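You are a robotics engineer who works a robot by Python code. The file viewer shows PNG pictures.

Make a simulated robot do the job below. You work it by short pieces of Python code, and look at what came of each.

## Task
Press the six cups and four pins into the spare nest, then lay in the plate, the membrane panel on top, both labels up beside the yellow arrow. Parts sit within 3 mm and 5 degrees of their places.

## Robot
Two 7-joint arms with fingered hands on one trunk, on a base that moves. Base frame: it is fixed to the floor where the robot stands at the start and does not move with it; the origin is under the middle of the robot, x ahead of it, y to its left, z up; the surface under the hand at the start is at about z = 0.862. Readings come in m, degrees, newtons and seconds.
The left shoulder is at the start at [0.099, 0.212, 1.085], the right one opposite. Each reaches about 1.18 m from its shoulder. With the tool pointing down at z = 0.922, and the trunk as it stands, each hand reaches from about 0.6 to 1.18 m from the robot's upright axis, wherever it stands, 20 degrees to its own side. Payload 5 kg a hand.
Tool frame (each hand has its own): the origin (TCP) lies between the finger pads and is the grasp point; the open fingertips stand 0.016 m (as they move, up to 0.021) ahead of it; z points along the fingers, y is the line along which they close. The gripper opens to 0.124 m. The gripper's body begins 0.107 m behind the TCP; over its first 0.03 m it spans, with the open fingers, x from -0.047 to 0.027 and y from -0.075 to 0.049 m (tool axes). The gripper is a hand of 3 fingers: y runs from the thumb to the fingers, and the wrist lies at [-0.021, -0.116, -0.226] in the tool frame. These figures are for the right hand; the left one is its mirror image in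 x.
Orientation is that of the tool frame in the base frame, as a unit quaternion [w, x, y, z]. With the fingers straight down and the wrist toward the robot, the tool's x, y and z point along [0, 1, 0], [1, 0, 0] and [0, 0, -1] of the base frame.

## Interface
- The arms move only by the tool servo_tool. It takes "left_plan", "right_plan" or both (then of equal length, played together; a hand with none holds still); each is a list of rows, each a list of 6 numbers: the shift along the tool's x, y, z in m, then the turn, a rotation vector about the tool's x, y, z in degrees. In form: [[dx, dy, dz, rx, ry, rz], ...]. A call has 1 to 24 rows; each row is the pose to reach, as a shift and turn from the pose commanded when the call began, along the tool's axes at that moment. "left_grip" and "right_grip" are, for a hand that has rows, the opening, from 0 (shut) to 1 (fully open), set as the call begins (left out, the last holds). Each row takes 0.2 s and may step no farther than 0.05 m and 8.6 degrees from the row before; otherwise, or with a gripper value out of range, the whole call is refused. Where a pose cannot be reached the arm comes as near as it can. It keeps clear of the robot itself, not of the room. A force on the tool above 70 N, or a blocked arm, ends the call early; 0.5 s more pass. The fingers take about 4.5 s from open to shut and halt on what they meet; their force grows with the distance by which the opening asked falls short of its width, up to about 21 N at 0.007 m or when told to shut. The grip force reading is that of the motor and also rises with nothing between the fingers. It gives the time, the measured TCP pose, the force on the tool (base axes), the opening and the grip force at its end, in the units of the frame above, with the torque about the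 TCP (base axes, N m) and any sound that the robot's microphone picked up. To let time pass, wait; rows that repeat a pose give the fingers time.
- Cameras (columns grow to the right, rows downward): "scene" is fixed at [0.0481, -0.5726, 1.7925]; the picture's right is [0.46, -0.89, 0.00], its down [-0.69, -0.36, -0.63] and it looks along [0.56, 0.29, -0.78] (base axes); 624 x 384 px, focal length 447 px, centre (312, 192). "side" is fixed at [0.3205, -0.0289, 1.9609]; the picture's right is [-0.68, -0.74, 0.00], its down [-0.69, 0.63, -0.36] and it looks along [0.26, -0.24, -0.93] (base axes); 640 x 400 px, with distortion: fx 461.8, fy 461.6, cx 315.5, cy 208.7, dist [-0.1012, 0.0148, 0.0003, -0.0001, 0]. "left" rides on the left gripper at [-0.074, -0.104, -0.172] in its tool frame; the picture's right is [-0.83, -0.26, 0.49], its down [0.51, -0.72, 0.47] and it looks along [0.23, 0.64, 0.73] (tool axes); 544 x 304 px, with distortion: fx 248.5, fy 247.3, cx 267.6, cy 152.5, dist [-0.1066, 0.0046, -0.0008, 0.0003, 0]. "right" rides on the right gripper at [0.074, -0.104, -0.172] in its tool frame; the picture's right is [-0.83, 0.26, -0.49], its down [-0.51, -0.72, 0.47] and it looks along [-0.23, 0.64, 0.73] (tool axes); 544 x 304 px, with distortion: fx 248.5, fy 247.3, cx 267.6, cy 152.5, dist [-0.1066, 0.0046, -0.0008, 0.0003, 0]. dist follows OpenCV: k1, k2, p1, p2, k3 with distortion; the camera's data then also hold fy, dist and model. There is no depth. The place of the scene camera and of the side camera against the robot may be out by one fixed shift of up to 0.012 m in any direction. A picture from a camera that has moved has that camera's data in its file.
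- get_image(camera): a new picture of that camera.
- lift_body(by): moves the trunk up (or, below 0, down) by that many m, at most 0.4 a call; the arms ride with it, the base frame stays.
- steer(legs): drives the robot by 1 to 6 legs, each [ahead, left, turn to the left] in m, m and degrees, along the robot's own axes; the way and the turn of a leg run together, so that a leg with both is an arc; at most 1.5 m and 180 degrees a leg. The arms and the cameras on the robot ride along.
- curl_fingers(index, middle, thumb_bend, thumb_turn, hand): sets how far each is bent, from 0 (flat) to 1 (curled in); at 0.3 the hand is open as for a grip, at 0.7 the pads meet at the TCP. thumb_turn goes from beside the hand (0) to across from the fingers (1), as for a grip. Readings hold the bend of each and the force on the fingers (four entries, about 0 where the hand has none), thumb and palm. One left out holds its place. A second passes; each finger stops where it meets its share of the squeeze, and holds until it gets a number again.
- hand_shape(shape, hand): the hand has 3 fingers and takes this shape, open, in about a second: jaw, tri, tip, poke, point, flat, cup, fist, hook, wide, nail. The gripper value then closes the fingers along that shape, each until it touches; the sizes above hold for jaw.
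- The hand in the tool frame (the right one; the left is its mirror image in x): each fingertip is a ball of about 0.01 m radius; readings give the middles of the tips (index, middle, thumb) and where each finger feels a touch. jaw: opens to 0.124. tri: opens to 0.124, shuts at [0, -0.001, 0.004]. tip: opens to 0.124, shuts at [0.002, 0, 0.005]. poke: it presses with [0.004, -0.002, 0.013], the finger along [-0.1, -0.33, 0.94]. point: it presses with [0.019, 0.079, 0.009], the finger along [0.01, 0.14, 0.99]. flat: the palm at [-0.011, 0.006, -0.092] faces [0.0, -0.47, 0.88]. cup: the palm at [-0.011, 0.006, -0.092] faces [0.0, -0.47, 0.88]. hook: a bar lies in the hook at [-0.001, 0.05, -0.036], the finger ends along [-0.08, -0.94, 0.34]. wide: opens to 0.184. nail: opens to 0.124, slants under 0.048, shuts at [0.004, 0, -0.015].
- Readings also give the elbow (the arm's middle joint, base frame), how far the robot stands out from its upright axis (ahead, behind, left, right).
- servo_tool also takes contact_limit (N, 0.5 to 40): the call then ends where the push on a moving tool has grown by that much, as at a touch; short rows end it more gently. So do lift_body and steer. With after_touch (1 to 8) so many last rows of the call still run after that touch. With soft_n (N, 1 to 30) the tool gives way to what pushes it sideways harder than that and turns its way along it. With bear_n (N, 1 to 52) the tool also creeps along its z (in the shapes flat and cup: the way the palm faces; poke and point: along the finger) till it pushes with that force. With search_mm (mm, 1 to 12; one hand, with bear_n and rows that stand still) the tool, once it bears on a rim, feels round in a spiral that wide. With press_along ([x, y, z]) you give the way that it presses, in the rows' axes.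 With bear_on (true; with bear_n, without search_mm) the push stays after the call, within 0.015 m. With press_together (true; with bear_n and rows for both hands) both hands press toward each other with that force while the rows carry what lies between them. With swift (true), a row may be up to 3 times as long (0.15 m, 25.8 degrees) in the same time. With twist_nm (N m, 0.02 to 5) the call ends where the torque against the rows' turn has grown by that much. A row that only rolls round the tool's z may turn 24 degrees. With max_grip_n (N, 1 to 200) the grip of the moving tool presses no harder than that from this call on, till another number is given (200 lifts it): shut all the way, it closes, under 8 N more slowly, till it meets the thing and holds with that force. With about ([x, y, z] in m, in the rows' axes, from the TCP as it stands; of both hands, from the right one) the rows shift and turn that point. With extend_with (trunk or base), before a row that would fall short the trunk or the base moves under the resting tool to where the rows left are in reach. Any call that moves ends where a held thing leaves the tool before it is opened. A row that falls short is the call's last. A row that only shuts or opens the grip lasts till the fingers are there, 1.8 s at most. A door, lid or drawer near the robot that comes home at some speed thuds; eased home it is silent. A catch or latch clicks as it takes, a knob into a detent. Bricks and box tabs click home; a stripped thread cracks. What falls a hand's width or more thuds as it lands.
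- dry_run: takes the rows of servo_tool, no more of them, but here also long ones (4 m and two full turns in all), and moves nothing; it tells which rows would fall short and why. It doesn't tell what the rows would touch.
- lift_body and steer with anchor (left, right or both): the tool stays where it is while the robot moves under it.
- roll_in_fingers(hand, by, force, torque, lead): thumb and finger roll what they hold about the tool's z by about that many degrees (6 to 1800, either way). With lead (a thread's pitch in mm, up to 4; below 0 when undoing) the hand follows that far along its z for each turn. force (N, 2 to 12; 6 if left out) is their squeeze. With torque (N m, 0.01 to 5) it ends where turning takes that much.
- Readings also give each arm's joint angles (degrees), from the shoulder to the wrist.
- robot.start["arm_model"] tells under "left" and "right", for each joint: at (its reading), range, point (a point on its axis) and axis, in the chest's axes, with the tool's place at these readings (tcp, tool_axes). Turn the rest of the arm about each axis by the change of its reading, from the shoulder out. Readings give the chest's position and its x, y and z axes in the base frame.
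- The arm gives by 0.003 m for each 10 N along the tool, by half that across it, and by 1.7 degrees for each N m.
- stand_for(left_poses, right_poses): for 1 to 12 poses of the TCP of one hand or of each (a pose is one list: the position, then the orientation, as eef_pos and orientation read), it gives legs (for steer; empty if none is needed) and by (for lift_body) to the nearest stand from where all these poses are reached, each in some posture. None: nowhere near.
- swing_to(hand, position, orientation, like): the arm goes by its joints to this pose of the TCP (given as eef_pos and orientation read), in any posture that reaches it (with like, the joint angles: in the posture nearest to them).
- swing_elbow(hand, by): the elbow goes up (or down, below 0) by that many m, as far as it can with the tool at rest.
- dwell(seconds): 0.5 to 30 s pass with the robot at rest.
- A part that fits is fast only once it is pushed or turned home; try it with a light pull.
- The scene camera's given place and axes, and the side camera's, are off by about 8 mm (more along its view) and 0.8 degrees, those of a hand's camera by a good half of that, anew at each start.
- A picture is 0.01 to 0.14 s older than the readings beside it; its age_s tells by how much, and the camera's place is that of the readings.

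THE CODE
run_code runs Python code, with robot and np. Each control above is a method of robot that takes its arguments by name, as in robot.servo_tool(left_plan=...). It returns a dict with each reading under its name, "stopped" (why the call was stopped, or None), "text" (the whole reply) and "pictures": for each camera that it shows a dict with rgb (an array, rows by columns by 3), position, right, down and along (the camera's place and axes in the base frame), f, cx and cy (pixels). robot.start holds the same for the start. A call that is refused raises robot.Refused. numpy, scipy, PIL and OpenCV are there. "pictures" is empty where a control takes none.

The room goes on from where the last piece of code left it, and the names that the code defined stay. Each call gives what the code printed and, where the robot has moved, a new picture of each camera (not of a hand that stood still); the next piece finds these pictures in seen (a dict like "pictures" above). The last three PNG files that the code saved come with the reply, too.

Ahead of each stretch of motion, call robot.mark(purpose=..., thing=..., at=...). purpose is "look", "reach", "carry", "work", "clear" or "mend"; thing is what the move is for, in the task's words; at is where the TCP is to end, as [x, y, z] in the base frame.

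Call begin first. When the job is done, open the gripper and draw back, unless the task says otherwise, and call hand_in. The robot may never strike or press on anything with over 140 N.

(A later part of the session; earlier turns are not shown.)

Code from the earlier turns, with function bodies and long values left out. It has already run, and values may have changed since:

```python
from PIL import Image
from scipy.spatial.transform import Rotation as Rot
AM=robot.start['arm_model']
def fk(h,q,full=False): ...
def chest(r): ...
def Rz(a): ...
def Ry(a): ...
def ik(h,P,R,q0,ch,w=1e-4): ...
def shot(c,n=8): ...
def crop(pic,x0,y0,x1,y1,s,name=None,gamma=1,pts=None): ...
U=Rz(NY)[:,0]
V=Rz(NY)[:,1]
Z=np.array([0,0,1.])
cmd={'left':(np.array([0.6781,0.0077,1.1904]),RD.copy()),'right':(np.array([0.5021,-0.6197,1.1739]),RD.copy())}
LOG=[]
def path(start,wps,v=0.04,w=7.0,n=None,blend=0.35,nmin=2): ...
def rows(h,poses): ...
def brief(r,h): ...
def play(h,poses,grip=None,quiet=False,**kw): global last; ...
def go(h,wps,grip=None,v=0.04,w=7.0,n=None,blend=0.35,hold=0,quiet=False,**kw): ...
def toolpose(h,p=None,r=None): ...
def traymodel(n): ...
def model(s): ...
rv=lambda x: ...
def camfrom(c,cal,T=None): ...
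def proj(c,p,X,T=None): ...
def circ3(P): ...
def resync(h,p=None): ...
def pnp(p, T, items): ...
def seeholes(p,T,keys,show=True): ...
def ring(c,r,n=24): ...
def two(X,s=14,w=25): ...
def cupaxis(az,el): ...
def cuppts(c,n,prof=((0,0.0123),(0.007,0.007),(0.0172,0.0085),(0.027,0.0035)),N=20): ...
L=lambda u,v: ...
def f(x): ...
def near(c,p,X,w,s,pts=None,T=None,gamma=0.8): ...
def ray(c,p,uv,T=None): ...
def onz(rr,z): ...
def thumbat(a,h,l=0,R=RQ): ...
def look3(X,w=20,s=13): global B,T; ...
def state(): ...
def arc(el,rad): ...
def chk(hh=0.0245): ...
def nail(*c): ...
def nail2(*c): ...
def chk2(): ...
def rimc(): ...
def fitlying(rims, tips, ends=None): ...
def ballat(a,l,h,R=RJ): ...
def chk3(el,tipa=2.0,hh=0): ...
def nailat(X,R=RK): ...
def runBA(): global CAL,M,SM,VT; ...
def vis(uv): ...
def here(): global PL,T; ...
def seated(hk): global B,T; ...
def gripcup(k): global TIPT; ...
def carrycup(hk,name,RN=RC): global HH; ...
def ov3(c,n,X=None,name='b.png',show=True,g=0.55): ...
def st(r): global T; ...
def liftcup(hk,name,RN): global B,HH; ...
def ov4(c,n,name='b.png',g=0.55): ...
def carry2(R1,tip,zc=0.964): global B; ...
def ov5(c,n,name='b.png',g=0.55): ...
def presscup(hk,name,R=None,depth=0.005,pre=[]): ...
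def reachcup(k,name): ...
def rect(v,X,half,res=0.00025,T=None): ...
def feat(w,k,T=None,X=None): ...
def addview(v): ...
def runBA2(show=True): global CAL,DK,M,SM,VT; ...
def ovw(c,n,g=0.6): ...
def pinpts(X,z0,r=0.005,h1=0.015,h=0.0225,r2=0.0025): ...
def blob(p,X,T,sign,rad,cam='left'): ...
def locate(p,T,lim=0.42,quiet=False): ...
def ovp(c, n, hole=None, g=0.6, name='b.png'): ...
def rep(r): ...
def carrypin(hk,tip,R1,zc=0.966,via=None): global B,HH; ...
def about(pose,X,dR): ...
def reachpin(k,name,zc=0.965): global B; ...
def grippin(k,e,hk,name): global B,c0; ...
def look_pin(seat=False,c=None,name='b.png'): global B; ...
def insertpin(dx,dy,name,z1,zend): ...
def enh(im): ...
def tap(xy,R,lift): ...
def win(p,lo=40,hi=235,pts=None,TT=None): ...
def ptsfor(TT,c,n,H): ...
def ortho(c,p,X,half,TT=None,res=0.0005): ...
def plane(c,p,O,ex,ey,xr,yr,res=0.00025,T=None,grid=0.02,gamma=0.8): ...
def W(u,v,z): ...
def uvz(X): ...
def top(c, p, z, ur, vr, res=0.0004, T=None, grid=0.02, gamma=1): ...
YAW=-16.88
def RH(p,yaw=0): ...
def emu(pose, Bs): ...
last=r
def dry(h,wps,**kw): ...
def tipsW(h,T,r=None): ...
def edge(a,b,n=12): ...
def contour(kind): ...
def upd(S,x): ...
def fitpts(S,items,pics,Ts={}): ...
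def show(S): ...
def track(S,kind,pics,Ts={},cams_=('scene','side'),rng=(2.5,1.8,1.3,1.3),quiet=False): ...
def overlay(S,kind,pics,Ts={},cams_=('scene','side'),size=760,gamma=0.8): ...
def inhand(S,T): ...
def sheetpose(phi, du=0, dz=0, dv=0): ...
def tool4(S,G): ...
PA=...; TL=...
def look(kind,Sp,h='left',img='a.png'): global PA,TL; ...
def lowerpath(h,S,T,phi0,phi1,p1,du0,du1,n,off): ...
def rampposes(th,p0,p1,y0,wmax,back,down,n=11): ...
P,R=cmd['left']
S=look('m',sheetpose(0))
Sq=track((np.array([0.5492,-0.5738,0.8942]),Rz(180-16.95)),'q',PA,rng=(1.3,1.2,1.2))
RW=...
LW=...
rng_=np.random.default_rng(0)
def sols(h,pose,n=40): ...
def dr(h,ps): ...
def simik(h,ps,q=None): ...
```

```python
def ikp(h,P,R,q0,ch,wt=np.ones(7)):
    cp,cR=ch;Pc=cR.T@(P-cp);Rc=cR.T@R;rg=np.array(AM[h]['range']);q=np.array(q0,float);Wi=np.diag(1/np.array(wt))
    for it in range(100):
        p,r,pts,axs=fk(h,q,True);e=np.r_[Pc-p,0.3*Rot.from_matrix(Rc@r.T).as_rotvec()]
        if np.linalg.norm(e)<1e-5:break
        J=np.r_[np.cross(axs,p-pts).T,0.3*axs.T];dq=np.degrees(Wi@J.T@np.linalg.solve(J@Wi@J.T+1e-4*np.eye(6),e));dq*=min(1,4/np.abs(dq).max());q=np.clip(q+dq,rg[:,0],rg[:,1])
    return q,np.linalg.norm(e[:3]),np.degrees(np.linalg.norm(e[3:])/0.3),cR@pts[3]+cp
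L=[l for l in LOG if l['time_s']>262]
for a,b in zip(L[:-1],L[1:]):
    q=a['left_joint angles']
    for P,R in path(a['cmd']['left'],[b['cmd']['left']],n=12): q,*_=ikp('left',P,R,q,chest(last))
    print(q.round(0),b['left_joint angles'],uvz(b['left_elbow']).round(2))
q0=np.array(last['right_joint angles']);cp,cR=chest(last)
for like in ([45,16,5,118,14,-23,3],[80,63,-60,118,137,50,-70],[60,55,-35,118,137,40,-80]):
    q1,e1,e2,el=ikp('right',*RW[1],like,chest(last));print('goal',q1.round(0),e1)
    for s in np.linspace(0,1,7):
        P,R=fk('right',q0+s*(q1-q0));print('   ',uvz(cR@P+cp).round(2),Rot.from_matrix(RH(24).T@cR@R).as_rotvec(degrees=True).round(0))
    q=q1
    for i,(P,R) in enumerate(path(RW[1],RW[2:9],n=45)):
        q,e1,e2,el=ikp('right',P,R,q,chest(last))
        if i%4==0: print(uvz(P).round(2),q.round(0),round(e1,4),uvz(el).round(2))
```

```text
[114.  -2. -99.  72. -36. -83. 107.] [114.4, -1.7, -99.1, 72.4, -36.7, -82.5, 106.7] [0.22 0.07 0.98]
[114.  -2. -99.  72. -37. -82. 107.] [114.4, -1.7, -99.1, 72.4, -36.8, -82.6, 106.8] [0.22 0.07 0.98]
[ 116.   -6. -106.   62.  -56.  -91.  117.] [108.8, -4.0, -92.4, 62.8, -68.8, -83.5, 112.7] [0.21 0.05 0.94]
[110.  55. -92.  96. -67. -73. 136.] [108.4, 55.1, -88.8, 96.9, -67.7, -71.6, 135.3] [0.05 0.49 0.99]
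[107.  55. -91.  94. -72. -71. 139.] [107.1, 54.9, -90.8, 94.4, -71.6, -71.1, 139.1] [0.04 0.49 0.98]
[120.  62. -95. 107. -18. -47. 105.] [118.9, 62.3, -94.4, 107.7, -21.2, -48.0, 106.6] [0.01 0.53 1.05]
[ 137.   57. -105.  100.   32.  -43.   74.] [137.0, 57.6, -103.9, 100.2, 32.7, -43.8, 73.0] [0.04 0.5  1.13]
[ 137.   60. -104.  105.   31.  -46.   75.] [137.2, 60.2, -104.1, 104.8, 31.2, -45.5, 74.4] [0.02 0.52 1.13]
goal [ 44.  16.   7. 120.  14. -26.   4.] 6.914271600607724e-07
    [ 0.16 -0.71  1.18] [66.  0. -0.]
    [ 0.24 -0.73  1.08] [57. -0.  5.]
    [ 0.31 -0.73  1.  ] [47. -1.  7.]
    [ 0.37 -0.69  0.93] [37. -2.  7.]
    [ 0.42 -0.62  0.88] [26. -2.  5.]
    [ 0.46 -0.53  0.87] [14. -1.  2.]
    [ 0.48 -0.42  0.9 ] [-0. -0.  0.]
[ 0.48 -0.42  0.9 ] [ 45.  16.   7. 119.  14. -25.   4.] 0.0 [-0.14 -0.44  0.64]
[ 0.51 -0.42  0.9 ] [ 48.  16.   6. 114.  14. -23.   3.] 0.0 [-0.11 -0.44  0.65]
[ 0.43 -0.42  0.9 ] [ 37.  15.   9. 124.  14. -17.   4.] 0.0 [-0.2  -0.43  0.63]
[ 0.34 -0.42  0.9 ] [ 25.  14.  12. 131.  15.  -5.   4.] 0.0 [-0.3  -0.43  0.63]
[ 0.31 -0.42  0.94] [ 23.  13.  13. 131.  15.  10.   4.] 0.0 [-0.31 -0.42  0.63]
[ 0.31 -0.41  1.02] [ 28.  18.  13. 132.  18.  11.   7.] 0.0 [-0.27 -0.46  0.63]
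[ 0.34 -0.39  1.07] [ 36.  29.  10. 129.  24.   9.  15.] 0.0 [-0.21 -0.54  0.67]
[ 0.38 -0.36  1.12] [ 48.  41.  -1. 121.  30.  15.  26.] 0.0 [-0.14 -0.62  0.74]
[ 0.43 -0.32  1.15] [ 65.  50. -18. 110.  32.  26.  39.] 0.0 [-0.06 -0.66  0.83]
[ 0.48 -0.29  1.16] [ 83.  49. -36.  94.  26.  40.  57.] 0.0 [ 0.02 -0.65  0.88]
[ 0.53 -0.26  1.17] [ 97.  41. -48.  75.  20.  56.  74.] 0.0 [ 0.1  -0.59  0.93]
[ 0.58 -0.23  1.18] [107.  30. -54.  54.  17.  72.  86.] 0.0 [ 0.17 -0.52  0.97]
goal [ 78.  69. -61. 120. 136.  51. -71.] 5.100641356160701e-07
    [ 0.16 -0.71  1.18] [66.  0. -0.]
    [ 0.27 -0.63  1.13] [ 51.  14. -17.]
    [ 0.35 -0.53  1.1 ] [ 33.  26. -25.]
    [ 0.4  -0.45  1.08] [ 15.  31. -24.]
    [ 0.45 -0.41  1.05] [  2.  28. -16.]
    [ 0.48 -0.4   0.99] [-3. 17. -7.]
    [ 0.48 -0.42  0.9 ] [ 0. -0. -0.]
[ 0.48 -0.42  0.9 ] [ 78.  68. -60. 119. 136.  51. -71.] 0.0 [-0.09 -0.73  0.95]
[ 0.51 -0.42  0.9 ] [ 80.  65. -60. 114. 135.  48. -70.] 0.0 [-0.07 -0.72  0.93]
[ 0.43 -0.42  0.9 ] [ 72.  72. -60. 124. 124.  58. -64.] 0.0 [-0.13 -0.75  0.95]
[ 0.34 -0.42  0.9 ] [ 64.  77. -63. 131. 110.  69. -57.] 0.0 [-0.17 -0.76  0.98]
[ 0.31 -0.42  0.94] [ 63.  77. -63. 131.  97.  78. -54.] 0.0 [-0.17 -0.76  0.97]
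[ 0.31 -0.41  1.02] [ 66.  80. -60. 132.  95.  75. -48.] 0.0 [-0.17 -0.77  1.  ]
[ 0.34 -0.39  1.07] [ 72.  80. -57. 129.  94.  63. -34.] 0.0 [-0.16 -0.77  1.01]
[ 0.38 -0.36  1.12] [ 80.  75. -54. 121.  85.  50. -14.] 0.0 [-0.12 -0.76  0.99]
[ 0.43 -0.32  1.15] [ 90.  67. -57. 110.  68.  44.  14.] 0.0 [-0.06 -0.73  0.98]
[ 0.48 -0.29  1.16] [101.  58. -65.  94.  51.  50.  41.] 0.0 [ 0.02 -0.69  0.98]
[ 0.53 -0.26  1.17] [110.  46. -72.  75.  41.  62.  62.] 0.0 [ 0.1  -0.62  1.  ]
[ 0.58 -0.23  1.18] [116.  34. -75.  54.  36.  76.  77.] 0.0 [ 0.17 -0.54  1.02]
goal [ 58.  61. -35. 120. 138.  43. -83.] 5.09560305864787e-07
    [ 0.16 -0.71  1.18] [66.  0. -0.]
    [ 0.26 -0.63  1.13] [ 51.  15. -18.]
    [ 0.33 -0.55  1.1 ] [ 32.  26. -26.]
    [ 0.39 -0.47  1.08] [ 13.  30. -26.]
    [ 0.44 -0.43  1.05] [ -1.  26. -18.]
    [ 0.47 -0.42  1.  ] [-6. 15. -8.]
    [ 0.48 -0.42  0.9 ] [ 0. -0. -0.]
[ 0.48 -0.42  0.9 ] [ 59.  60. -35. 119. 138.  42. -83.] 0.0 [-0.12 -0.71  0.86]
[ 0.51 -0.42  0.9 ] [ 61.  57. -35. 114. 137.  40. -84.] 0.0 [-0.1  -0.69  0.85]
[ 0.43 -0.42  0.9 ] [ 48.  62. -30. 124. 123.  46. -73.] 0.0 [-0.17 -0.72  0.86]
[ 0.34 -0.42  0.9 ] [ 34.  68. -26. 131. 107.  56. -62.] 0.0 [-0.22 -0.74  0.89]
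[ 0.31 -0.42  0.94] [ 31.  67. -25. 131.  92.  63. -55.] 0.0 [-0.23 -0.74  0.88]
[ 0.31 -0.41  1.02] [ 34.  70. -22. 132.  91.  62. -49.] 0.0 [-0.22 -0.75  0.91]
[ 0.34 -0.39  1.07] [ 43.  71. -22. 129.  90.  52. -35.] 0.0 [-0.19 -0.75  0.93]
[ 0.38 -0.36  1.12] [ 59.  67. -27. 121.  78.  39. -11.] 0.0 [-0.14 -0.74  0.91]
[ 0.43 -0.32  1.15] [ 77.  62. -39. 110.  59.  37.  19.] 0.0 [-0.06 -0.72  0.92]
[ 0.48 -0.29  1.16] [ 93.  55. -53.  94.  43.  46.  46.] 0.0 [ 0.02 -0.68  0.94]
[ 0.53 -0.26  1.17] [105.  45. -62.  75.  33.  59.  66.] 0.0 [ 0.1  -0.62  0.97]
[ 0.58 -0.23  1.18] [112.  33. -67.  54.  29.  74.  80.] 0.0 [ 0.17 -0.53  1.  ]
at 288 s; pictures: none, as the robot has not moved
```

```python
def run(h,ps,q=None,pr=0):
    q=np.array(last[h+'_joint angles']) if q is None else np.array(q,float);Q=[q];bad=0
    for i,(P,R) in enumerate(ps):
        q,e1,e2,el=ikp(h,P,R,q,chest(last));Q.append(q);bad=max(bad,e1+e2/300)
        if pr and (i%pr==0 or i==len(ps)-1): print(uvz(P).round(2),q.round(0),round(e1,4),uvz(el).round(2))
    Q=np.array(Q);return Q,bad
follow=path(RW[1],RW[2:9],n=36)
res=[]
for dv in(0,-0.05,-0.1):
  for dz in(0.06,0,-0.06,-0.11):
    for pm in(57,40,25):
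      for ym in(-20,0,15,30):
        via=((cmd['right'][0]+RW[1][0])/2+dv*V+dz*Z,RH(pm,ym))
        ps=path(cmd['right'],[via,RW[1]],n=20,blend=3);Q,b=run('right',ps);Q2,b2=run('right',follow,Q[-1])
        res.append((dv,dz,pm,ym,Q[-1].round(0),round(max(b,b2),3),np.abs(np.diff(Q,axis=0)).max().round(0),np.abs(np.diff(Q2,axis=0)).max().round(0),np.abs(Q[:,4]).max().round(0),np.abs(Q[:,5]).min().round(0)))
for x in res:
    if x[5]<0.005: print(x)
print('left')
Q,b=run('left',path(cmd['left'],LW[:2],n=20)+[LW[2]]+path(LW[2],LW[3:5],n=14)+path(LW[4],LW[5:10],n=14),pr=2)
```

```text
2., -25.]), np.float64(0.0), np.float64(8.0), np.float64(8.0), np.float64(88.0), np.float64(32.0))
(-0.1, 0.06, 25, 30, array([ 48.,  -1.,  18., 120.,  35., -33., -30.]), np.float64(0.0), np.float64(9.0), np.float64(8.0), np.float64(99.0), np.float64(33.0))
(-0.1, 0, 57, -20, array([ 43.,  33.,  -4., 120., -15., -26.,  46.]), np.float64(0.0), np.float64(9.0), np.float64(8.0), np.float64(88.0), np.float64(26.0))
(-0.1, 0, 57, 0, array([ 44.,  20.,   5., 120.,   8., -25.,  13.]), np.float64(0.0), np.float64(6.0), np.float64(8.0), np.float64(88.0), np.float64(25.0))
(-0.1, 0, 57, 15, array([ 44.,  13.,   9., 120.,  18., -26.,  -2.]), np.float64(0.0), np.float64(7.0), np.float64(8.0), np.float64(88.0), np.float64(26.0))
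(-0.1, 0, 57, 30, array([ 45.,  10.,  11., 120.,  23., -28., -10.]), np.float64(0.0), np.float64(9.0), np.float64(8.0), np.float64(96.0), np.float64(28.0))
(-0.1, 0, 40, -20, array([ 43.,  26.,   1., 120.,  -3., -24.,  28.]), np.float64(0.0), np.float64(10.0), np.float64(8.0), np.float64(88.0), np.float64(24.0))
(-0.1, 0, 40, 0, array([ 45.,  12.,  10., 120.,  20., -27.,  -5.]), np.float64(0.0), np.float64(7.0), np.float64(8.0), np.float64(88.0), np.float64(27.0))
(-0.1, 0, 40, 15, array([ 46.,   6.,  14., 120.,  28., -30., -19.]), np.float64(0.0), np.float64(6.0), np.float64(8.0), np.float64(88.0), np.float64(30.0))
(-0.1, 0, 40, 30, array([ 47.,   3.,  16., 120.,  32., -31., -25.]), np.float64(0.0), np.float64(9.0), np.float64(8.0), np.float64(96.0), np.float64(31.0))
(-0.1, 0, 25, -20, array([ 44.,  19.,   5., 120.,   8., -25.,  13.]), np.float64(0.0), np.float64(10.0), np.float64(8.0), np.float64(88.0), np.float64(25.0))
(-0.1, 0, 25, 0, array([ 46.,   5.,  14., 120.,  29., -30., -20.]), np.float64(0.0), np.float64(8.0), np.float64(8.0), np.float64(88.0), np.float64(30.0))
(-0.1, 0, 25, 15, array([ 48.,  -1.,  19., 120.,  35., -34., -31.]), np.float64(0.0), np.float64(8.0), np.float64(8.0), np.float64(88.0), np.float64(34.0))
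(-0.1, 0, 25, 30, array([ 49.,  -4.,  21., 120.,  37., -35., -35.]), np.float64(0.0), np.float64(9.0), np.float64(10.0), np.float64(100.0), np.float64(35.0))
(-0.1, -0.06, 57, -20, array([ 43.,  29.,  -1., 120., -10., -25.,  38.]), np.float64(0.0), np.float64(9.0), np.float64(8.0), np.float64(88.0), np.float64(25.0))
(-0.1, -0.06, 57, 0, array([ 44.,  17.,   7., 120.,  12., -25.,   6.]), np.float64(0.0), np.float64(5.0), np.float64(8.0), np.float64(88.0), np.float64(25.0))
(-0.1, -0.06, 57, 15, array([ 45.,  11.,  11., 120.,  22., -27.,  -9.]), np.float64(0.0), np.float64(6.0), np.float64(8.0), np.float64(88.0), np.float64(27.0))
(-0.1, -0.06, 57, 30, array([ 46.,   7.,  13., 120.,  27., -29., -16.]), np.float64(0.0), np.float64(8.0), np.float64(8.0), np.float64(93.0), np.float64(29.0))
(-0.1, -0.06, 40, -20, array([ 43.,  23.,   3., 120.,   2., -24.,  21.]), np.float64(0.0), np.float64(10.0), np.float64(8.0), np.float64(88.0), np.float64(24.0))
(-0.1, -0.06, 40, 0, array([ 45.,   9.,  12., 120.,  24., -28., -11.]), np.float64(0.0), np.float64(7.0), np.float64(8.0), np.float64(88.0), np.float64(28.0))
(-0.1, -0.06, 40, 15, array([ 47.,   3.,  16., 120.,  32., -31., -25.]), np.float64(0.0), np.float64(6.0), np.float64(8.0), np.float64(88.0), np.float64(31.0))
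(-0.1, -0.06, 40, 30, array([ 48.,  -0.,  18., 120.,  35., -33., -30.]), np.float64(0.0), np.float64(8.0), np.float64(8.0), np.float64(94.0), np.float64(33.0))
(-0.1, -0.06, 25, -20, array([ 44.,  17.,   7., 120.,  13., -25.,   6.]), np.float64(0.0), np.float64(9.0), np.float64(8.0), np.float64(88.0), np.float64(25.0))
(-0.1, -0.06, 25, 0, array([ 47.,   2.,  17., 120.,  32., -32., -26.]), np.float64(0.0), np.float64(8.0), np.float64(8.0), np.float64(88.0), np.float64(32.0))
(-0.1, -0.06, 25, 15, array([ 49.,  -4.,  21., 120.,  38., -36., -36.]), np.float64(0.0), np.float64(9.0), np.float64(11.0), np.float64(88.0), np.float64(36.0))
(-0.1, -0.06, 25, 30, array([ 50.,  -7.,  23., 120.,  39., -38., -40.]), np.float64(0.0), np.float64(9.0), np.float64(15.0), np.float64(99.0), np.float64(38.0))
(-0.1, -0.11, 57, -20, array([ 43.,  27.,   0., 120.,  -6., -25.,  32.]), np.float64(0.0), np.float64(9.0), np.float64(8.0), np.float64(88.0), np.float64(25.0))
(-0.1, -0.11, 57, 0, array([ 44.,  15.,   8., 120.,  16., -26.,   1.]), np.float64(0.0), np.float64(5.0), np.float64(8.0), np.float64(88.0), np.float64(26.0))
(-0.1, -0.11, 57, 15, array([ 45.,   8.,  12., 120.,  25., -28., -13.]), np.float64(0.0), np.float64(6.0), np.float64(8.0), np.float64(88.0), np.float64(28.0))
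(-0.1, -0.11, 57, 30, array([ 46.,   5.,  15., 120.,  30., -30., -21.]), np.float64(0.0), np.float64(8.0), np.float64(8.0), np.float64(91.0), np.float64(30.0))
(-0.1, -0.11, 40, -20, array([ 44.,  21.,   4., 120.,   6., -25.,  16.]), np.float64(0.0), np.float64(10.0), np.float64(8.0), np.float64(88.0), np.float64(25.0))
(-0.1, -0.11, 40, 0, array([ 46.,   7.,  13., 120.,  27., -29., -16.]), np.float64(0.0), np.float64(7.0), np.float64(8.0), np.float64(88.0), np.float64(29.0))
(-0.1, -0.11, 40, 15, array([ 48.,   0.,  18., 120.,  34., -33., -29.]), np.float64(0.0), np.float64(7.0), np.float64(8.0), np.float64(88.0), np.float64(33.0))
(-0.1, -0.11, 40, 30, array([ 49.,  -3.,  20., 120.,  36., -35., -34.]), np.float64(0.0), np.float64(8.0), np.float64(9.0), np.float64(93.0), np.float64(35.0))
(-0.1, -0.11, 25, -20, array([ 44.,  15.,   8., 120.,  16., -26.,   1.]), np.float64(0.0), np.float64(9.0), np.float64(8.0), np.float64(88.0), np.float64(26.0))
(-0.1, -0.11, 25, 0, array([ 48.,  -1.,  18., 120.,  35., -33., -30.]), np.float64(0.0), np.float64(8.0), np.float64(8.0), np.float64(88.0), np.float64(33.0))
(-0.1, -0.11, 25, 15, array([ 50.,  -7.,  23., 120.,  39., -37., -40.]), np.float64(0.0), np.float64(9.0), np.float64(15.0), np.float64(88.0), np.float64(37.0))
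(-0.1, -0.11, 25, 30, array([ 51.,  -9.,  24., 120.,  40., -39., -43.]), np.float64(0.0), np.float64(9.0), np.float64(24.0), np.float64(99.0), np.float64(39.0))
left
[0.58 0.22 0.96] [ 138.   61. -104.  105.   32.  -45.   73.] 0.0 [0.02 0.52 1.13]
[0.57 0.22 1.02] [ 142.   63. -103.  106.   38.  -43.   68.] 0.0 [0.   0.53 1.15]
[0.57 0.21 1.04] [ 141.   66. -102.  105.   39.  -27.   65.] 0.0 [-0.02  0.54  1.14]
[0.57 0.21 1.06] [ 142.   67. -105.  101.   45.  -10.   61.] 0.0 [-0.03  0.55  1.14]
[0.57 0.2  1.08] [ 149.   65. -116.   95.   48.   10.   61.] 0.0 [-0.02  0.54  1.16]
[0.57 0.19 1.1 ] [ 148.   62. -118.   88.   46.   28.   66.] 0.0 [-0.    0.53  1.16]
[0.57 0.19 1.12] [ 144.   59. -117.   80.   46.   44.   69.] 0.0 [0.02 0.51 1.16]
[0.57 0.18 1.14] [ 140.   54. -115.   70.   47.   60.   72.] 0.0 [0.06 0.49 1.15]
[0.57 0.18 1.16] [ 136.   47. -112.   58.   48.   75.   76.] 0.0 [0.11 0.45 1.13]
[0.58 0.17 1.18] [ 132.   39. -109.   45.   50.   89.   81.] 0.0 [0.15 0.4  1.11]
[0.58 0.07 1.18] [ 132.   36. -108.   52.   51.   83.   75.] 0.0 [0.16 0.37 1.12]
[0.57 0.08 1.17] [ 132.   42. -107.   62.   53.   75.   65.] 0.0 [0.14 0.41 1.12]
[0.57 0.11 1.16] [ 131.   50. -104.   76.   59.   62.   48.] 0.0 [0.09 0.47 1.11]
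[0.56 0.13 1.15] [ 128.   57. -100.   87.   70.   53.   28.] 0.0 [0.05 0.5  1.09]
[0.57 0.15 1.13] [123.  61. -96.  95.  85.  48.   4.] 0.0 [0.02 0.52 1.07]
[0.58 0.18 1.1 ] [119.  62. -94.  99. 102.  49. -20.] 0.0 [0.01 0.53 1.05]
[0.59 0.2  1.06] [117.  61. -94. 102. 117.  55. -41.] 0.0 [0.02 0.52 1.04]
[0.6  0.22 1.04] [115.  59. -94. 102. 123.  61. -51.] 0.0 [0.03 0.51 1.03]
[0.59 0.22 1.01] [113.  58. -95. 101. 121.  63. -49.] 0.0 [0.03 0.51 1.02]
[0.59 0.22 0.98] [114.  60. -95. 104. 130.  58. -54.] 0.0 [0.02 0.52 1.03]
[0.59 0.22 0.96] [117.  61. -97. 106. 143.  52. -62.] 0.0 [0.01 0.52 1.04]
[0.6  0.22 0.95] [122.  62. -98. 106. 160.  47. -72.] 0.0 [0.02 0.52 1.07]
[0.6  0.22 0.96] [ 162.   47. -147.  105.  164.   46.  -49.] 0.0365 [0.05 0.45 1.26]
[0.6  0.22 0.95] [ 170.   42. -147.  106.  164.   39.  -51.] 0.1558 [0.05 0.42 1.32]
[0.6  0.22 0.95] [ 170.   37. -147.  106.  164.   34.  -49.] 0.1921 [0.06 0.39 1.34]
at 288 s; pictures: none, as the robot has not moved
```

```python
for x in res:
    if x[5]<0.005 and x[0]>-0.1 and x[3]==0 and x[2]>30: print(x[:5],x[6],x[7])
Q,b=run('left',path(cmd['left'],[(W(0.565,0.219,1.05),RH(58))],n=5));q0=Q[-1]
fl=[LW[2]]+path(LW[2],LW[3:5],n=14)+path(LW[4],LW[5:10],n=14)
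for like in([96,10,0,50,-39,80,111],[98,18,-20,50,-15,78,103],[104,28,-45,50,8,78,92]):
    q1,*_=ikp('left',*LW[1],like,chest(last));print('goal',q1.round(0))
    for s in np.linspace(0,1,6):
        P,R=fk('left',q0+s*(q1-q0));print('   ',uvz(cR@P+cp).round(2),uvz(cR@R[:,2]).round(2))
    Q,b=run('left',fl,q1,pr=3);print(np.abs(np.diff(Q[1:],axis=0)).max())
```

```text
(0, 0.06, 57, 0, array([ 43.,  30.,  -2., 120., -11., -25.,  40.])) 8.0 8.0
(0, 0.06, 40, 0, array([ 43.,  22.,   4., 120.,   4., -25.,  18.])) 7.0 8.0
(0, 0, 57, 0, array([ 43.,  26.,   1., 120.,  -4., -25.,  30.])) 7.0 8.0
(0, 0, 40, 0, array([ 44.,  18.,   6., 120.,  10., -25.,  10.])) 6.0 8.0
(0, -0.06, 57, 0, array([ 43.,  23.,   3., 120.,   1., -24.,  22.])) 7.0 8.0
(0, -0.06, 40, 0, array([ 44.,  16.,   8., 120.,  15., -26.,   3.])) 6.0 8.0
(0, -0.11, 57, 0, array([ 44.,  21.,   4., 120.,   6., -25.,  16.])) 6.0 8.0
(0, -0.11, 40, 0, array([ 44.,  13.,   9., 120.,  18., -26.,  -3.])) 6.0 8.0
(-0.05, 0.06, 57, 0, array([ 43.,  26.,   1., 120.,  -3., -25.,  29.])) 7.0 8.0
(-0.05, 0.06, 40, 0, array([ 44.,  18.,   6., 120.,  10., -25.,  10.])) 6.0 8.0
(-0.05, 0, 57, 0, array([ 43.,  23.,   3., 120.,   2., -24.,  21.])) 6.0 8.0
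(-0.05, 0, 40, 0, array([ 44.,  15.,   8., 120.,  15., -26.,   2.])) 6.0 8.0
(-0.05, -0.06, 57, 0, array([ 44.,  20.,   5., 120.,   7., -25.,  13.])) 6.0 8.0
(-0.05, -0.06, 40, 0, array([ 45.,  12.,  10., 120.,  20., -27.,  -5.])) 7.0 8.0
(-0.05, -0.11, 57, 0, array([ 44.,  18.,   6., 120.,  11., -25.,   8.])) 5.0 8.0
(-0.05, -0.11, 40, 0, array([ 45.,  10.,  11., 120.,  23., -28., -10.])) 7.0 8.0
goal [103.  20.  -2.  42. -41.  89. 115.]
    [0.57 0.22 1.05] [ 0.53 -0.   -0.85]
    [0.63 0.11 1.27] [ 0.79 -0.4  -0.47]
    [0.61 0.06 1.42] [ 0.7  -0.7  -0.12]
    [0.59 0.09 1.45] [ 0.49 -0.87  0.05]
    [0.58 0.14 1.36] [ 0.27 -0.96  0.05]
    [0.58 0.17 1.18] [-0. -1. -0.]
[0.58 0.07 1.18] [ 99.  15.  -3.  52. -43.  80. 114.] 0.0 [0.19 0.24 0.91]
[0.57 0.09 1.17] [ 89.  17.   0.  69. -47.  64. 112.] 0.0 [0.14 0.26 0.84]
[0.56 0.13 1.15] [ 78.  17.   4.  87. -56.  44. 109.] 0.0 [0.09 0.27 0.77]
[0.57 0.17 1.11] [ 69.  18.   4.  97. -69.  24. 108.] 0.0 [0.04 0.27 0.73]
[0.59 0.2  1.06] [ 66.  35. -16. 102. -72. -13. 110.] 0.0 [-0.01  0.39  0.76]
[0.6  0.22 1.03] [ 66.  36. -19. 102. -69. -23. 102.] 0.0 [-0.02  0.39  0.76]
[0.59 0.22 0.98] [ 66.  42. -25. 104. -51. -28.  91.] 0.0 [-0.03  0.43  0.78]
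[0.59 0.22 0.95] [ 75.  51. -38. 107. -21. -38.  77.] 0.0 [-0.02  0.48  0.86]
[0.6  0.22 0.96] [ 90.  54. -48. 105.   8. -46.  62.] 0.0 [0.01 0.49 0.93]
[0.6  0.22 0.95] [ 99.  54. -53. 101.  29. -54.  50.] 0.0 [0.04 0.49 0.97]
[0.6  0.22 0.95] [100.  53. -54. 100.  31. -56.  48.] 0.0 [0.04 0.49 0.97]
19.24213543091159
goal [105.  27. -23.  42. -20.  85. 108.]
    [0.57 0.22 1.05] [ 0.53 -0.   -0.85]
    [0.64 0.13 1.22] [ 0.75 -0.37 -0.55]
    [0.64 0.08 1.34] [ 0.7  -0.67 -0.24]
    [0.62 0.09 1.37] [ 0.5  -0.86 -0.05]
    [0.6  0.13 1.32] [ 0.26 -0.97  0.01]
    [0.58 0.17 1.18] [-0. -1. -0.]
[0.58 0.07 1.18] [102.  24. -24.  52. -21.  75. 106.] 0.0 [0.17 0.3  0.93]
[0.57 0.09 1.17] [ 91.  29. -19.  69. -23.  57. 100.] 0.0 [0.12 0.34 0.87]
[0.56 0.13 1.15] [ 79.  31. -12.  87. -28.  34.  91.] 0.0 [0.06 0.36 0.81]
[0.57 0.17 1.11] [ 70.  30.  -8.  97. -35.  14.  83.] 0.0 [0.02 0.36 0.76]
[0.59 0.2  1.06] [ 64.  26.  -6. 102. -44.  -4.  74.] 0.0 [-0.01  0.33  0.72]
[0.6  0.22 1.03] [ 62.  20.  -4. 102. -50.  -8.  69.] 0.0 [-0.01  0.29  0.7 ]
[0.59 0.22 0.98] [ 62.  31. -13. 104. -40. -19.  70.] 0.0 [-0.03  0.36  0.73]
[0.59 0.22 0.95] [ 69.  45. -27. 107. -16. -35.  64.] 0.0 [-0.03  0.45  0.81]
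[0.6  0.22 0.96] [ 83.  50. -38. 105.   9. -47.  53.] 0.0 [0.01 0.47 0.89]
[0.6  0.22 0.95] [ 92.  50. -43. 101.  28. -57.  43.] 0.0 [0.04 0.47 0.93]
[0.6  0.22 0.95] [ 93.  50. -43. 100.  30. -59.  42.] 0.0 [0.05 0.47 0.93]
9.04551927493096
goal [111.  34. -48.  42.   3.  84.  99.]
    [0.57 0.22 1.05] [ 0.53 -0.   -0.85]
    [0.64 0.15 1.16] [ 0.71 -0.34 -0.62]
    [0.66 0.11 1.25] [ 0.68 -0.64 -0.36]
    [0.65 0.11 1.29] [ 0.51 -0.85 -0.15]
    [0.62 0.13 1.27] [ 0.27 -0.96 -0.04]
    [0.58 0.17 1.18] [-0. -1. -0.]
[0.58 0.07 1.18] [108.  31. -49.  52.   3.  73.  95.] 0.0 [0.17 0.35 0.98]
[0.57 0.09 1.17] [ 99.  39. -43.  69.   4.  54.  84.] 0.0 [0.11 0.41 0.93]
[0.56 0.13 1.15] [ 85.  43. -30.  87.   8.  32.  66.] 0.0 [0.05 0.44 0.87]
[0.57 0.17 1.11] [ 72.  37. -16.  97.   5.  12.  49.] 0.0 [0.01 0.4  0.79]
[0.59 0.2  1.06] [ 64.  23.  -4. 102.  -7.  -3.  34.] 0.0 [-0.01  0.31  0.72]
[0.6  0.22 1.03] [ 62.  15.   1. 102. -13.  -5.  29.] 0.0 [-0.01  0.25  0.69]
[0.59 0.22 0.98] [ 60.  20.  -3. 104. -11. -14.  30.] 0.0 [-0.03  0.28  0.69]
[0.59 0.22 0.95] [ 62.  29.  -9. 107.  -1. -32.  31.] 0.0 [-0.02  0.35  0.72]
[0.6  0.22 0.96] [ 72.  34. -16. 105.  13. -50.  28.] 0.0 [0.02 0.38 0.78]
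[0.6  0.22 0.95] [ 80.  35. -20. 101.  23. -65.  25.] 0.0 [0.06 0.39 0.83]
[0.6  0.22 0.95] [ 81.  35. -20. 100.  24. -67.  24.] 0.0 [0.06 0.39 0.83]
8.296299086907382
at 288 s; pictures: none, as the robot has not moved
```

```python
LWAIT=(W(0.576,0.15,1.18),RH(0,-90));out=[]
for p1,y1 in((58,-3),(56,-10),(50,-3)):
  for pm in(45,38,30,22,14):
    wp=[(W(0.565,0.219,1.02),RH(p1,y1)),(W(0.565,0.19,1.10),RH(pm,-45)),LWAIT]
    Q,b=run('left',path(cmd['left'],wp,n=22,blend=1.0));Q2,b2=run('left',fl,Q[-1])
    print(p1,y1,pm,Q[-1].round(0),round(b,3),round(b2,3),np.abs(np.diff(Q,axis=0)).max().round(0),np.abs(np.diff(Q2[1:],axis=0)).max().round(0))
```

```text
58 -3 45 [105.  28. -28.  45. 164. -82. -74.] 0.0 0.297 37.0 34.0
58 -3 38 [ 138.   35. -126.   45.   65.   95.   77.] 0.0 0.297 17.0 14.0
58 -3 30 [ 129.   38. -101.   45.   45.   88.   82.] 0.0 0.297 8.0 29.0
58 -3 22 [116.  37. -68.  45.  20.  83.  91.] 0.0 0.0 8.0 11.0
58 -3 14 [109.  33. -45.  45.  -0.  81.  99.] 0.0 0.0 14.0 8.0
56 -10 45 [105.  28. -28.  45. 164. -82. -74.] 0.0 0.297 37.0 34.0
56 -10 38 [ 138.   35. -127.   45.   66.   96.   77.] 0.0 0.297 17.0 13.0
56 -10 30 [ 131.   38. -106.   45.   49.   89.   81.] 0.0 0.297 8.0 29.0
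56 -10 22 [120.  38. -77.  45.  27.  84.  89.] 0.0 0.0 7.0 20.0
56 -10 14 [112.  35. -54.  45.   8.  81.  96.] 0.0 0.0 12.0 8.0
50 -3 45 [ 135.   36. -118.   45.   59.   93.   79.] 0.001 0.297 20.0 19.0
50 -3 38 [ 132.   37. -110.   45.   53.   91.   80.] 0.0 0.297 9.0 24.0
50 -3 30 [121.  38. -80.  45.  30.  84.  88.] 0.0 0.297 8.0 31.0
50 -3 22 [111.  34. -51.  45.   5.  81.  97.] 0.0 0.0 10.0 8.0
50 -3 14 [105.  29. -31.  45. -13.  82. 104.] 0.0 0.0 15.0 8.0
at 288 s; pictures: none, as the robot has not moved
```

```python
def play2(pl,pr,gl=None,gr=None,**kw):
    global last
    a={'left_plan':rows('left',pl),'right_plan':rows('right',pr)}
    t=robot.dry_run(**a)['text']
    if 'every row' not in t or 'short' in t: print(t);return None
    if gl is not None:a['left_grip']=float(gl)
    if gr is not None:a['right_grip']=float(gr)
    r=robot.servo_tool(**a,**kw);last=r;cmd['left']=pl[-1];cmd['right']=pr[-1]
    LOG.append({k:v for k,v in r.items() if k!='pictures'}|{'cmd':dict(cmd)})
    brief(r,'left');brief(r,'right');return r
pl=path(cmd['left'],[(W(0.565,0.219,1.02),RH(50,-3)),(W(0.565,0.19,1.10),RH(22,-45)),LWAIT],n=22,blend=1.0)
PRE=(W(0.485,-0.416,0.899),RH(24))
pr_=path(cmd['right'],[((cmd['right'][0]+PRE[0])/2-0.02*Z,RH(42)),PRE],n=22,blend=3)
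robot.mark(purpose='reach',thing='membrane panel',at=[float(x) for x in W(0.5395,-0.416,0.898)])
r=play2(pl,pr_,0.3,0.11)
if r:
    PA={c:shot(c,8) for c in ['scene','side','right']};TR=toolpose('right',PA['right']);print(uvz(TR[0]),uvz(tipsW('right',TR)))
    P_,N_=contour('q')
    pts=np.r_[np.linspace(W(.5227,-.2556,.8945),W(.5227,-.5246,.8945),20),tipsW('right',TR),np.linspace(W(.5,-.2,.862),W(.5,-.57,.862),20),np.linspace(W(.861,-.2556,.8945),W(.861,-.5246,.8945),8)]
    crop(PA['right'],0,60,360,304,4,'a.png',gamma=0.7,pts=proj('right',PA['right'],pts,TR));print(uvz(camfrom('right',CAL['right'],TR)[0]))
```

```text
t 292.8 stopped None
   eef_pos [0.5949, -0.0214, 1.1802];   force [0.6, -0.2, 0.3];   wrist_torque [-0.01, 0.0, 0.0];   grip_width 0.0376;   grasp_force 0.1;   finger forces [0.0, 0.1, 0.1, 0.0, 0.1, 0.0];   fingertips [[-0.0075, 0.0283, 0.0048], [0.015, 0.0279, 0.0041], [0.0005, -0.0294, 0.0026]];   bend [0.58, 0.58, 0.58, 1.0];   joint angles [110.5, 34.3, -50.1, 44.7, 4.9, 81.4, 97.4];
   cmd [ 0.5948 -0.0229  1.18  ] fk [ 0.5936 -0.0209  1.1811] rot err [-0.17 -0.06 -0.13]
   + left joints allow a turn about the tool's z of [20.0, -80.0]
   + right joints allow a turn about the tool's z of [180.0, -60.0]
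t 292.8 stopped None
   eef_pos [0.3454, -0.5376, 0.8994];   force [0.4, -0.3, 0.3];   wrist_torque [0.0, -0.03, 0.01];   grip_width 0.0135;   grasp_force 0.1;   finger forces [0.2, 0.0, 0.1, 0.1, 0.0, 0.0];   fingertips [[0.0075, 0.0159, 0.0049], [-0.0146, 0.0161, 0.0042], [-0.0008, -0.0183, 0.0026]];   bend [0.65, 0.66, 0.65, 1.0];   joint angles [45.0, 18.6, 5.1, 118.6, 8.7, -24.8, 10.9];
   cmd [ 0.3441 -0.5384  0.899 ] fk [ 0.344  -0.5378  0.9009] rot err [-0.19 -0.06 -0.01]
   + left joints allow a turn about the tool's z of [20.0, -80.0]
   + right joints allow a turn about the tool's z of [180.0, -60.0]
[ 0.4851 -0.4153  0.8998] [[ 0.496  -0.4078  0.9123]
 [ 0.4954 -0.4299  0.9128]
 [ 0.48   -0.4161  0.882 ]]
[ 0.2846 -0.339   0.8755]
at 293 s; pictures: scene, right, left, side, a.png
```

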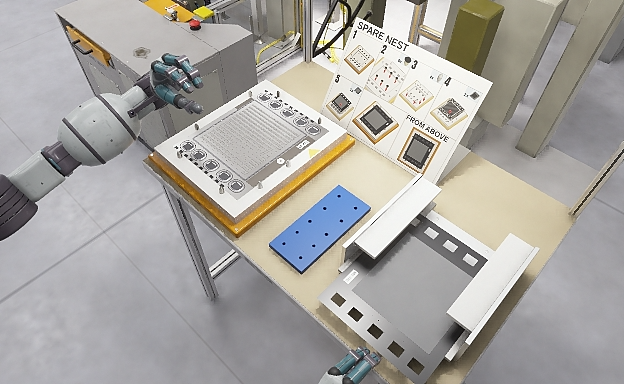

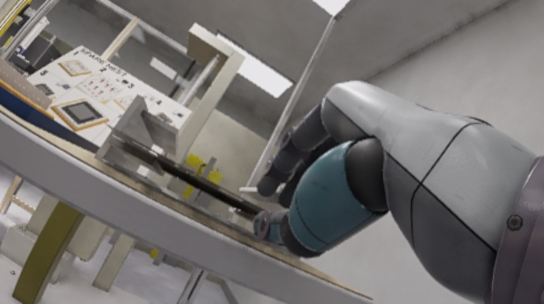

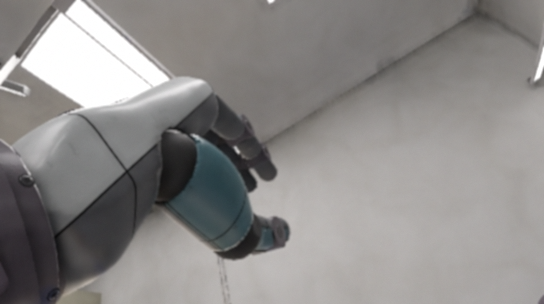

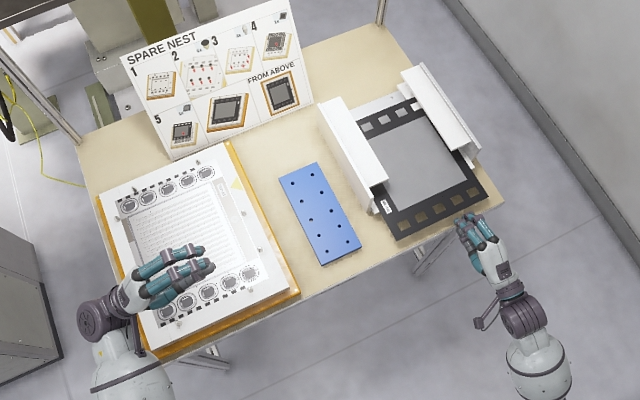

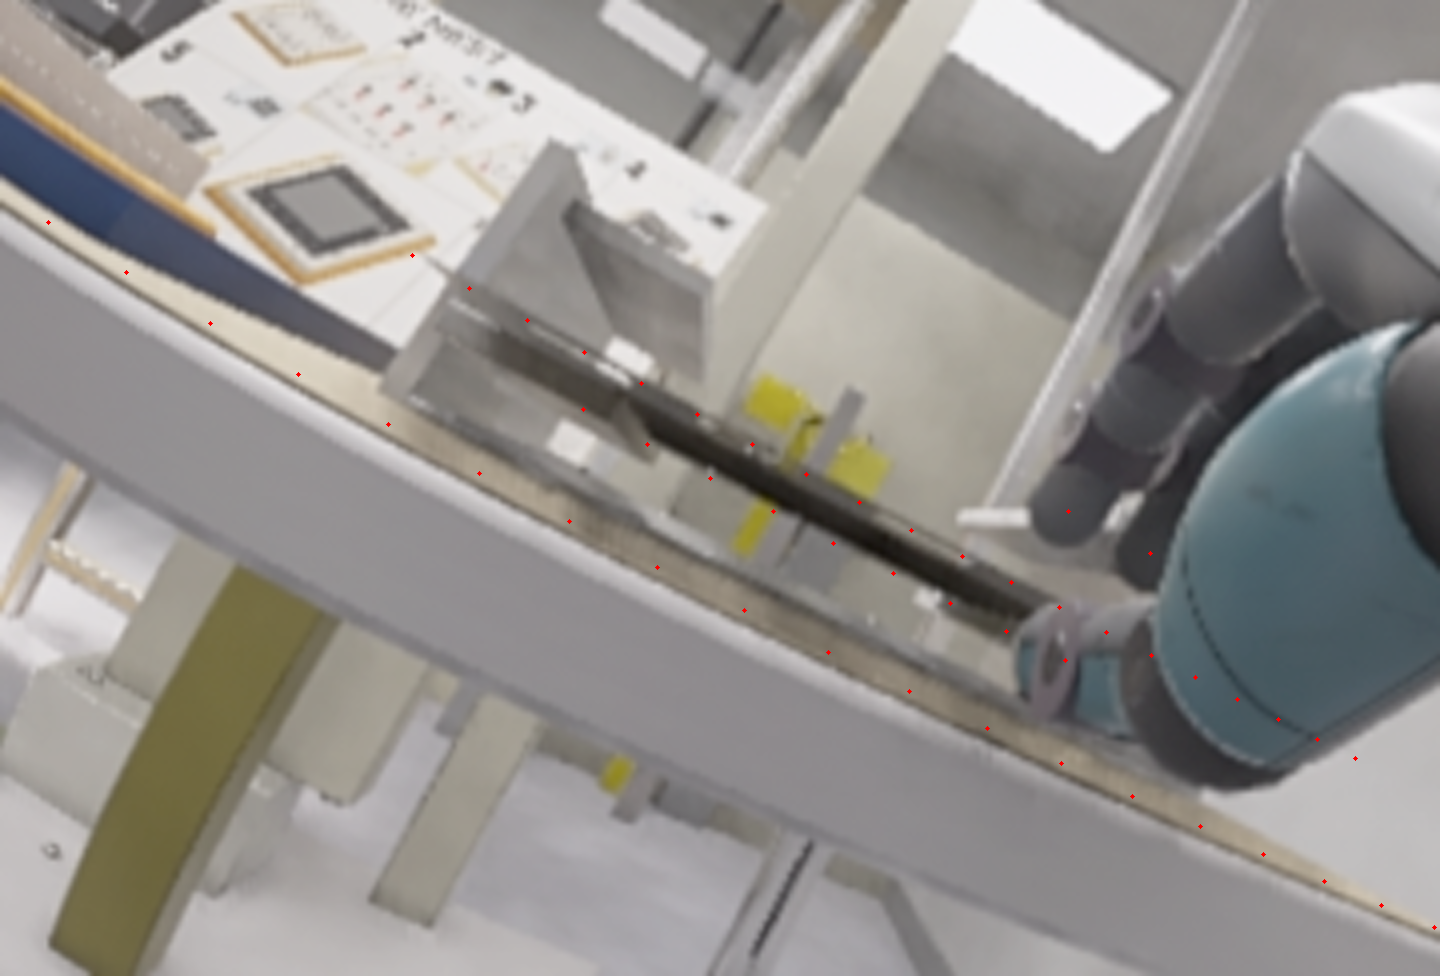

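```python
r=go('right',[(W(0.50,-0.4165,0.8966),RH(24)),(W(0.540,-0.4165,0.8962),RH(24))],n=6,quiet=True)
print(r['right_force'],r['right_finger forces'],uvz(r['right_eef_pos']))
if not r['stopped'] and max(r['right_finger forces'])<1:
    r=play('right',[cmd['right']]*2,grip=0.0,max_grip_n=200)
    S=look('q',Sq,'right')
```

```text
[0.4, 1.0, -0.3] [0.1, 0.0, 0.1, 0.0, 0.1, 0.1] [ 0.5396 -0.4163  0.8954]
t 295.6 stopped None
   eef_pos [0.3951, -0.5542, 0.8975];   force [0.0, 0.9, 3.8];   wrist_torque [-0.04, -0.27, 0.03];   grip_width 0.0019;   grasp_force 21.4;   finger forces [15.0, 5.9, 0.0, 0.1, 17.7, 0.0];   fingertips [[0.0079, 0.0086, 0.0048], [-0.0151, 0.009, 0.0038], [0.0009, -0.01, 0.0018]];   bend [0.7, 0.7, 0.69, 1.0];   joint angles [50.7, 18.3, 2.8, 110.8, 8.5, -22.0, 10.3];
   cmd [ 0.3966 -0.5548  0.8962] fk [ 0.3952 -0.5529  0.8987] rot err [-0.22 -0.28 -0.01]
   + left_mean force [0.23, 0.08, 0.13]
   + right_mean force [-0.13, -0.2, 1.24]
   + right_touch [[0.0084, 0.0015, 0.0062], [-0.0173, 0.0039, 0.0106], [0.0007, -0.0038, -0.0048]]
   + right joints allow a turn about the tool's z of [210.0, -60.0]
[('scene', 164), ('side', 156)] med 0.43
centre [ 0.692  -0.3906  0.8943] yaw 179.77 pitchdown 0.07 roll(left up) -0.09
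  corners NL NR FL FR [[0.8605, -0.526, 0.8943], [0.862, -0.257, 0.8948], [0.522, -0.5242, 0.8939], [0.5234, -0.2552, 0.8943]]
  TCP [ 0.5381 -0.4158  0.8974] TCP in sheet [0.1537 0.026  0.0033] tips in sheet [[0.1459, 0.0181, 0.0093], [0.1466, 0.0411, 0.0101], [0.1561, 0.0252, -0.0065]]
at 296 s; pictures: scene, right, side, a.png
```

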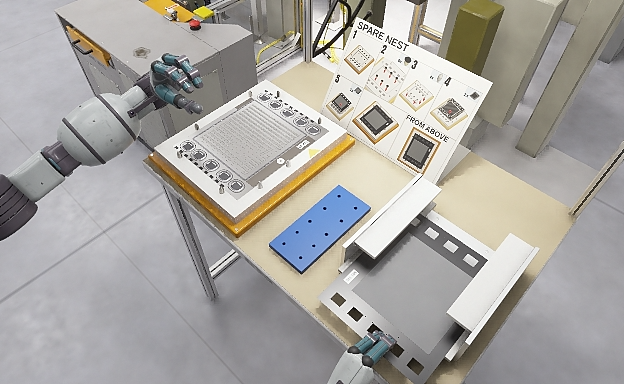

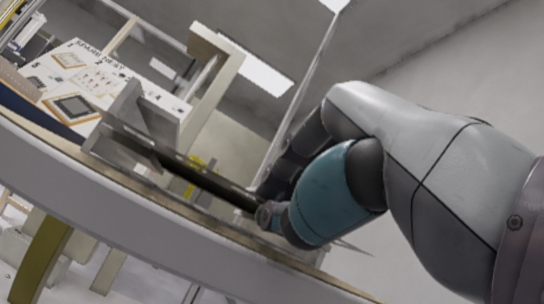

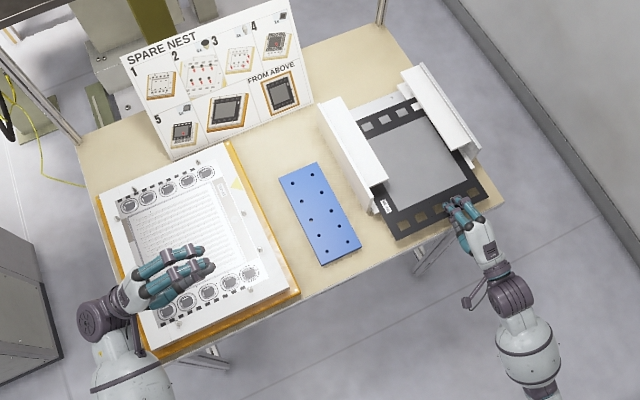

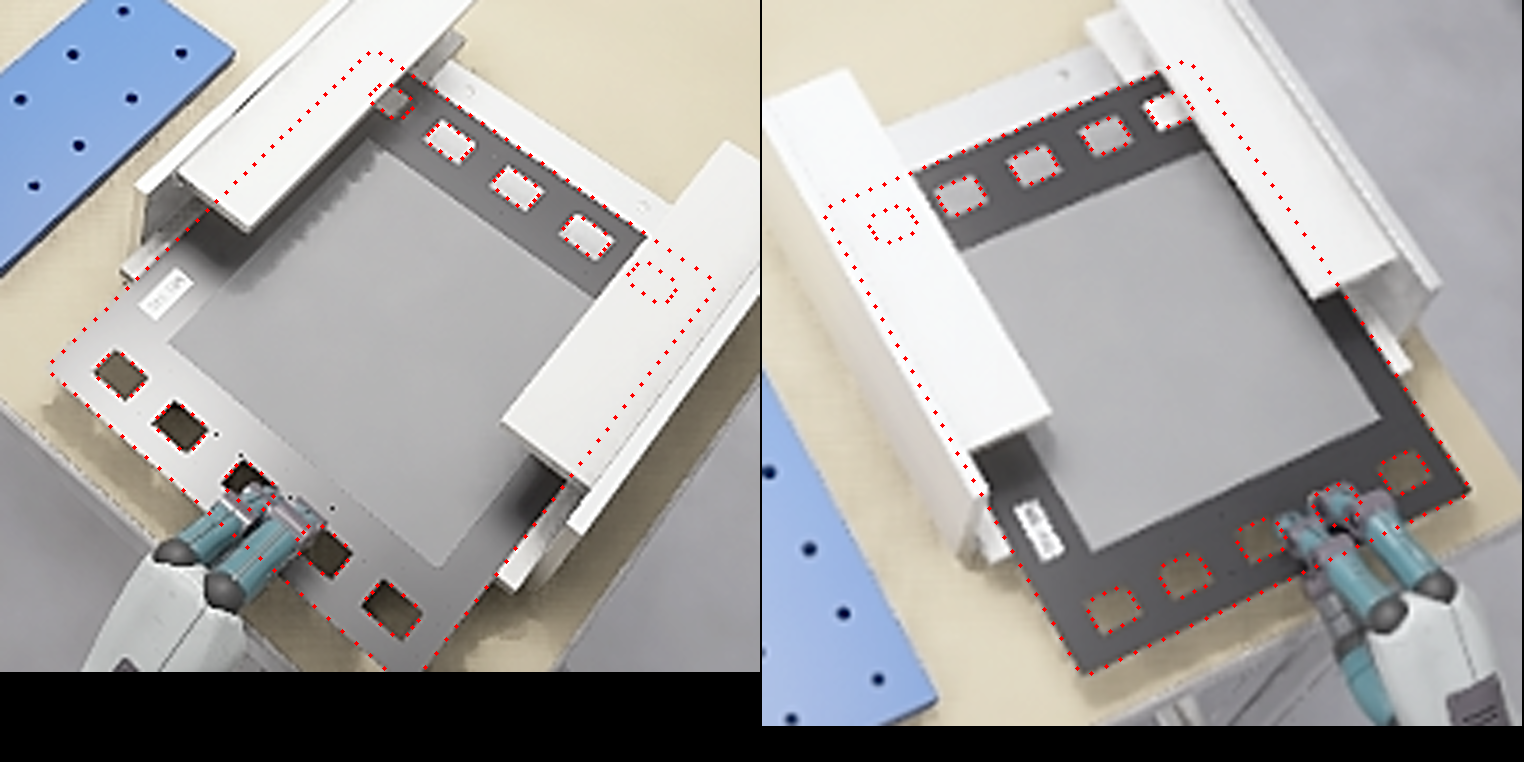

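```python
robot.mark(purpose='carry',thing='membrane panel',at=[float(x) for x in W(0.576,-0.23,1.18)])
wps=[(W(0.52,-0.4162,0.903),RH(20)),(W(0.44,-0.416,0.905),RH(12)),(W(0.316,-0.415,0.905),RH(7))]
if dry('right',wps,n=13,v=0.025,w=3):
    r=go('right',wps,n=13,v=0.025,w=3);print(uvz(r['right_wrist_torque']))
    Sp=(W(0.470,-0.3895,0.8985),Rz(YAW)@Ry(1.6)@Rz(180))
    S=look('q',Sp,'right')
```

```text
13 every row is in reach
t 298.9 stopped None
   eef_pos [0.1821, -0.4882, 0.9042];   force [0.5, 0.0, -0.4];   wrist_torque [0.0, -0.1, 0.01];   grip_width 0.0017;   grasp_force 21.1;   finger forces [12.2, 4.3, 0.0, 0.0, 16.5, 0.1];   fingertips [[0.009, 0.0052, 0.0041], [-0.0159, 0.0078, 0.0033], [-0.0006, -0.009, 0.0015]];   bend [0.71, 0.71, 0.69, 1.0];   joint angles [21.9, 13.7, 12.9, 132.5, 7.9, 0.2, 10.6];
   cmd [ 0.1826 -0.4886  0.905 ] fk [ 0.1812 -0.4881  0.906 ] rot err [-0.16  0.04  0.01]
   + right_touch [[0.0084, -0.0001, 0.0054], [-0.0161, -0.0002, 0.0052], [0.0003, -0.0016, 0.0004]]
   + right joints allow a turn about the tool's z of [10.0, -90.0]
[ 0.0289 -0.0957  0.01  ]
[('scene', 138), ('side', 225)] med 0.41
centre [ 0.4688 -0.3893  0.9011] yaw 179.98 pitchdown -1.33 roll(left up) 0.89
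  corners NL NR FL FR [[0.6378, -0.5241, 0.8993], [0.6382, -0.2551, 0.8951], [0.2993, -0.5235, 0.9072], [0.2997, -0.2545, 0.903]]
  TCP [ 0.3151 -0.4153  0.905 ] TCP in sheet [ 0.1536  0.0262 -0.0001] tips in sheet [[0.149, 0.0173, 0.0048], [0.1496, 0.0422, 0.0072], [0.153, 0.0267, -0.0092]]
at 299 s; pictures: scene, right, left, side, a.png
```

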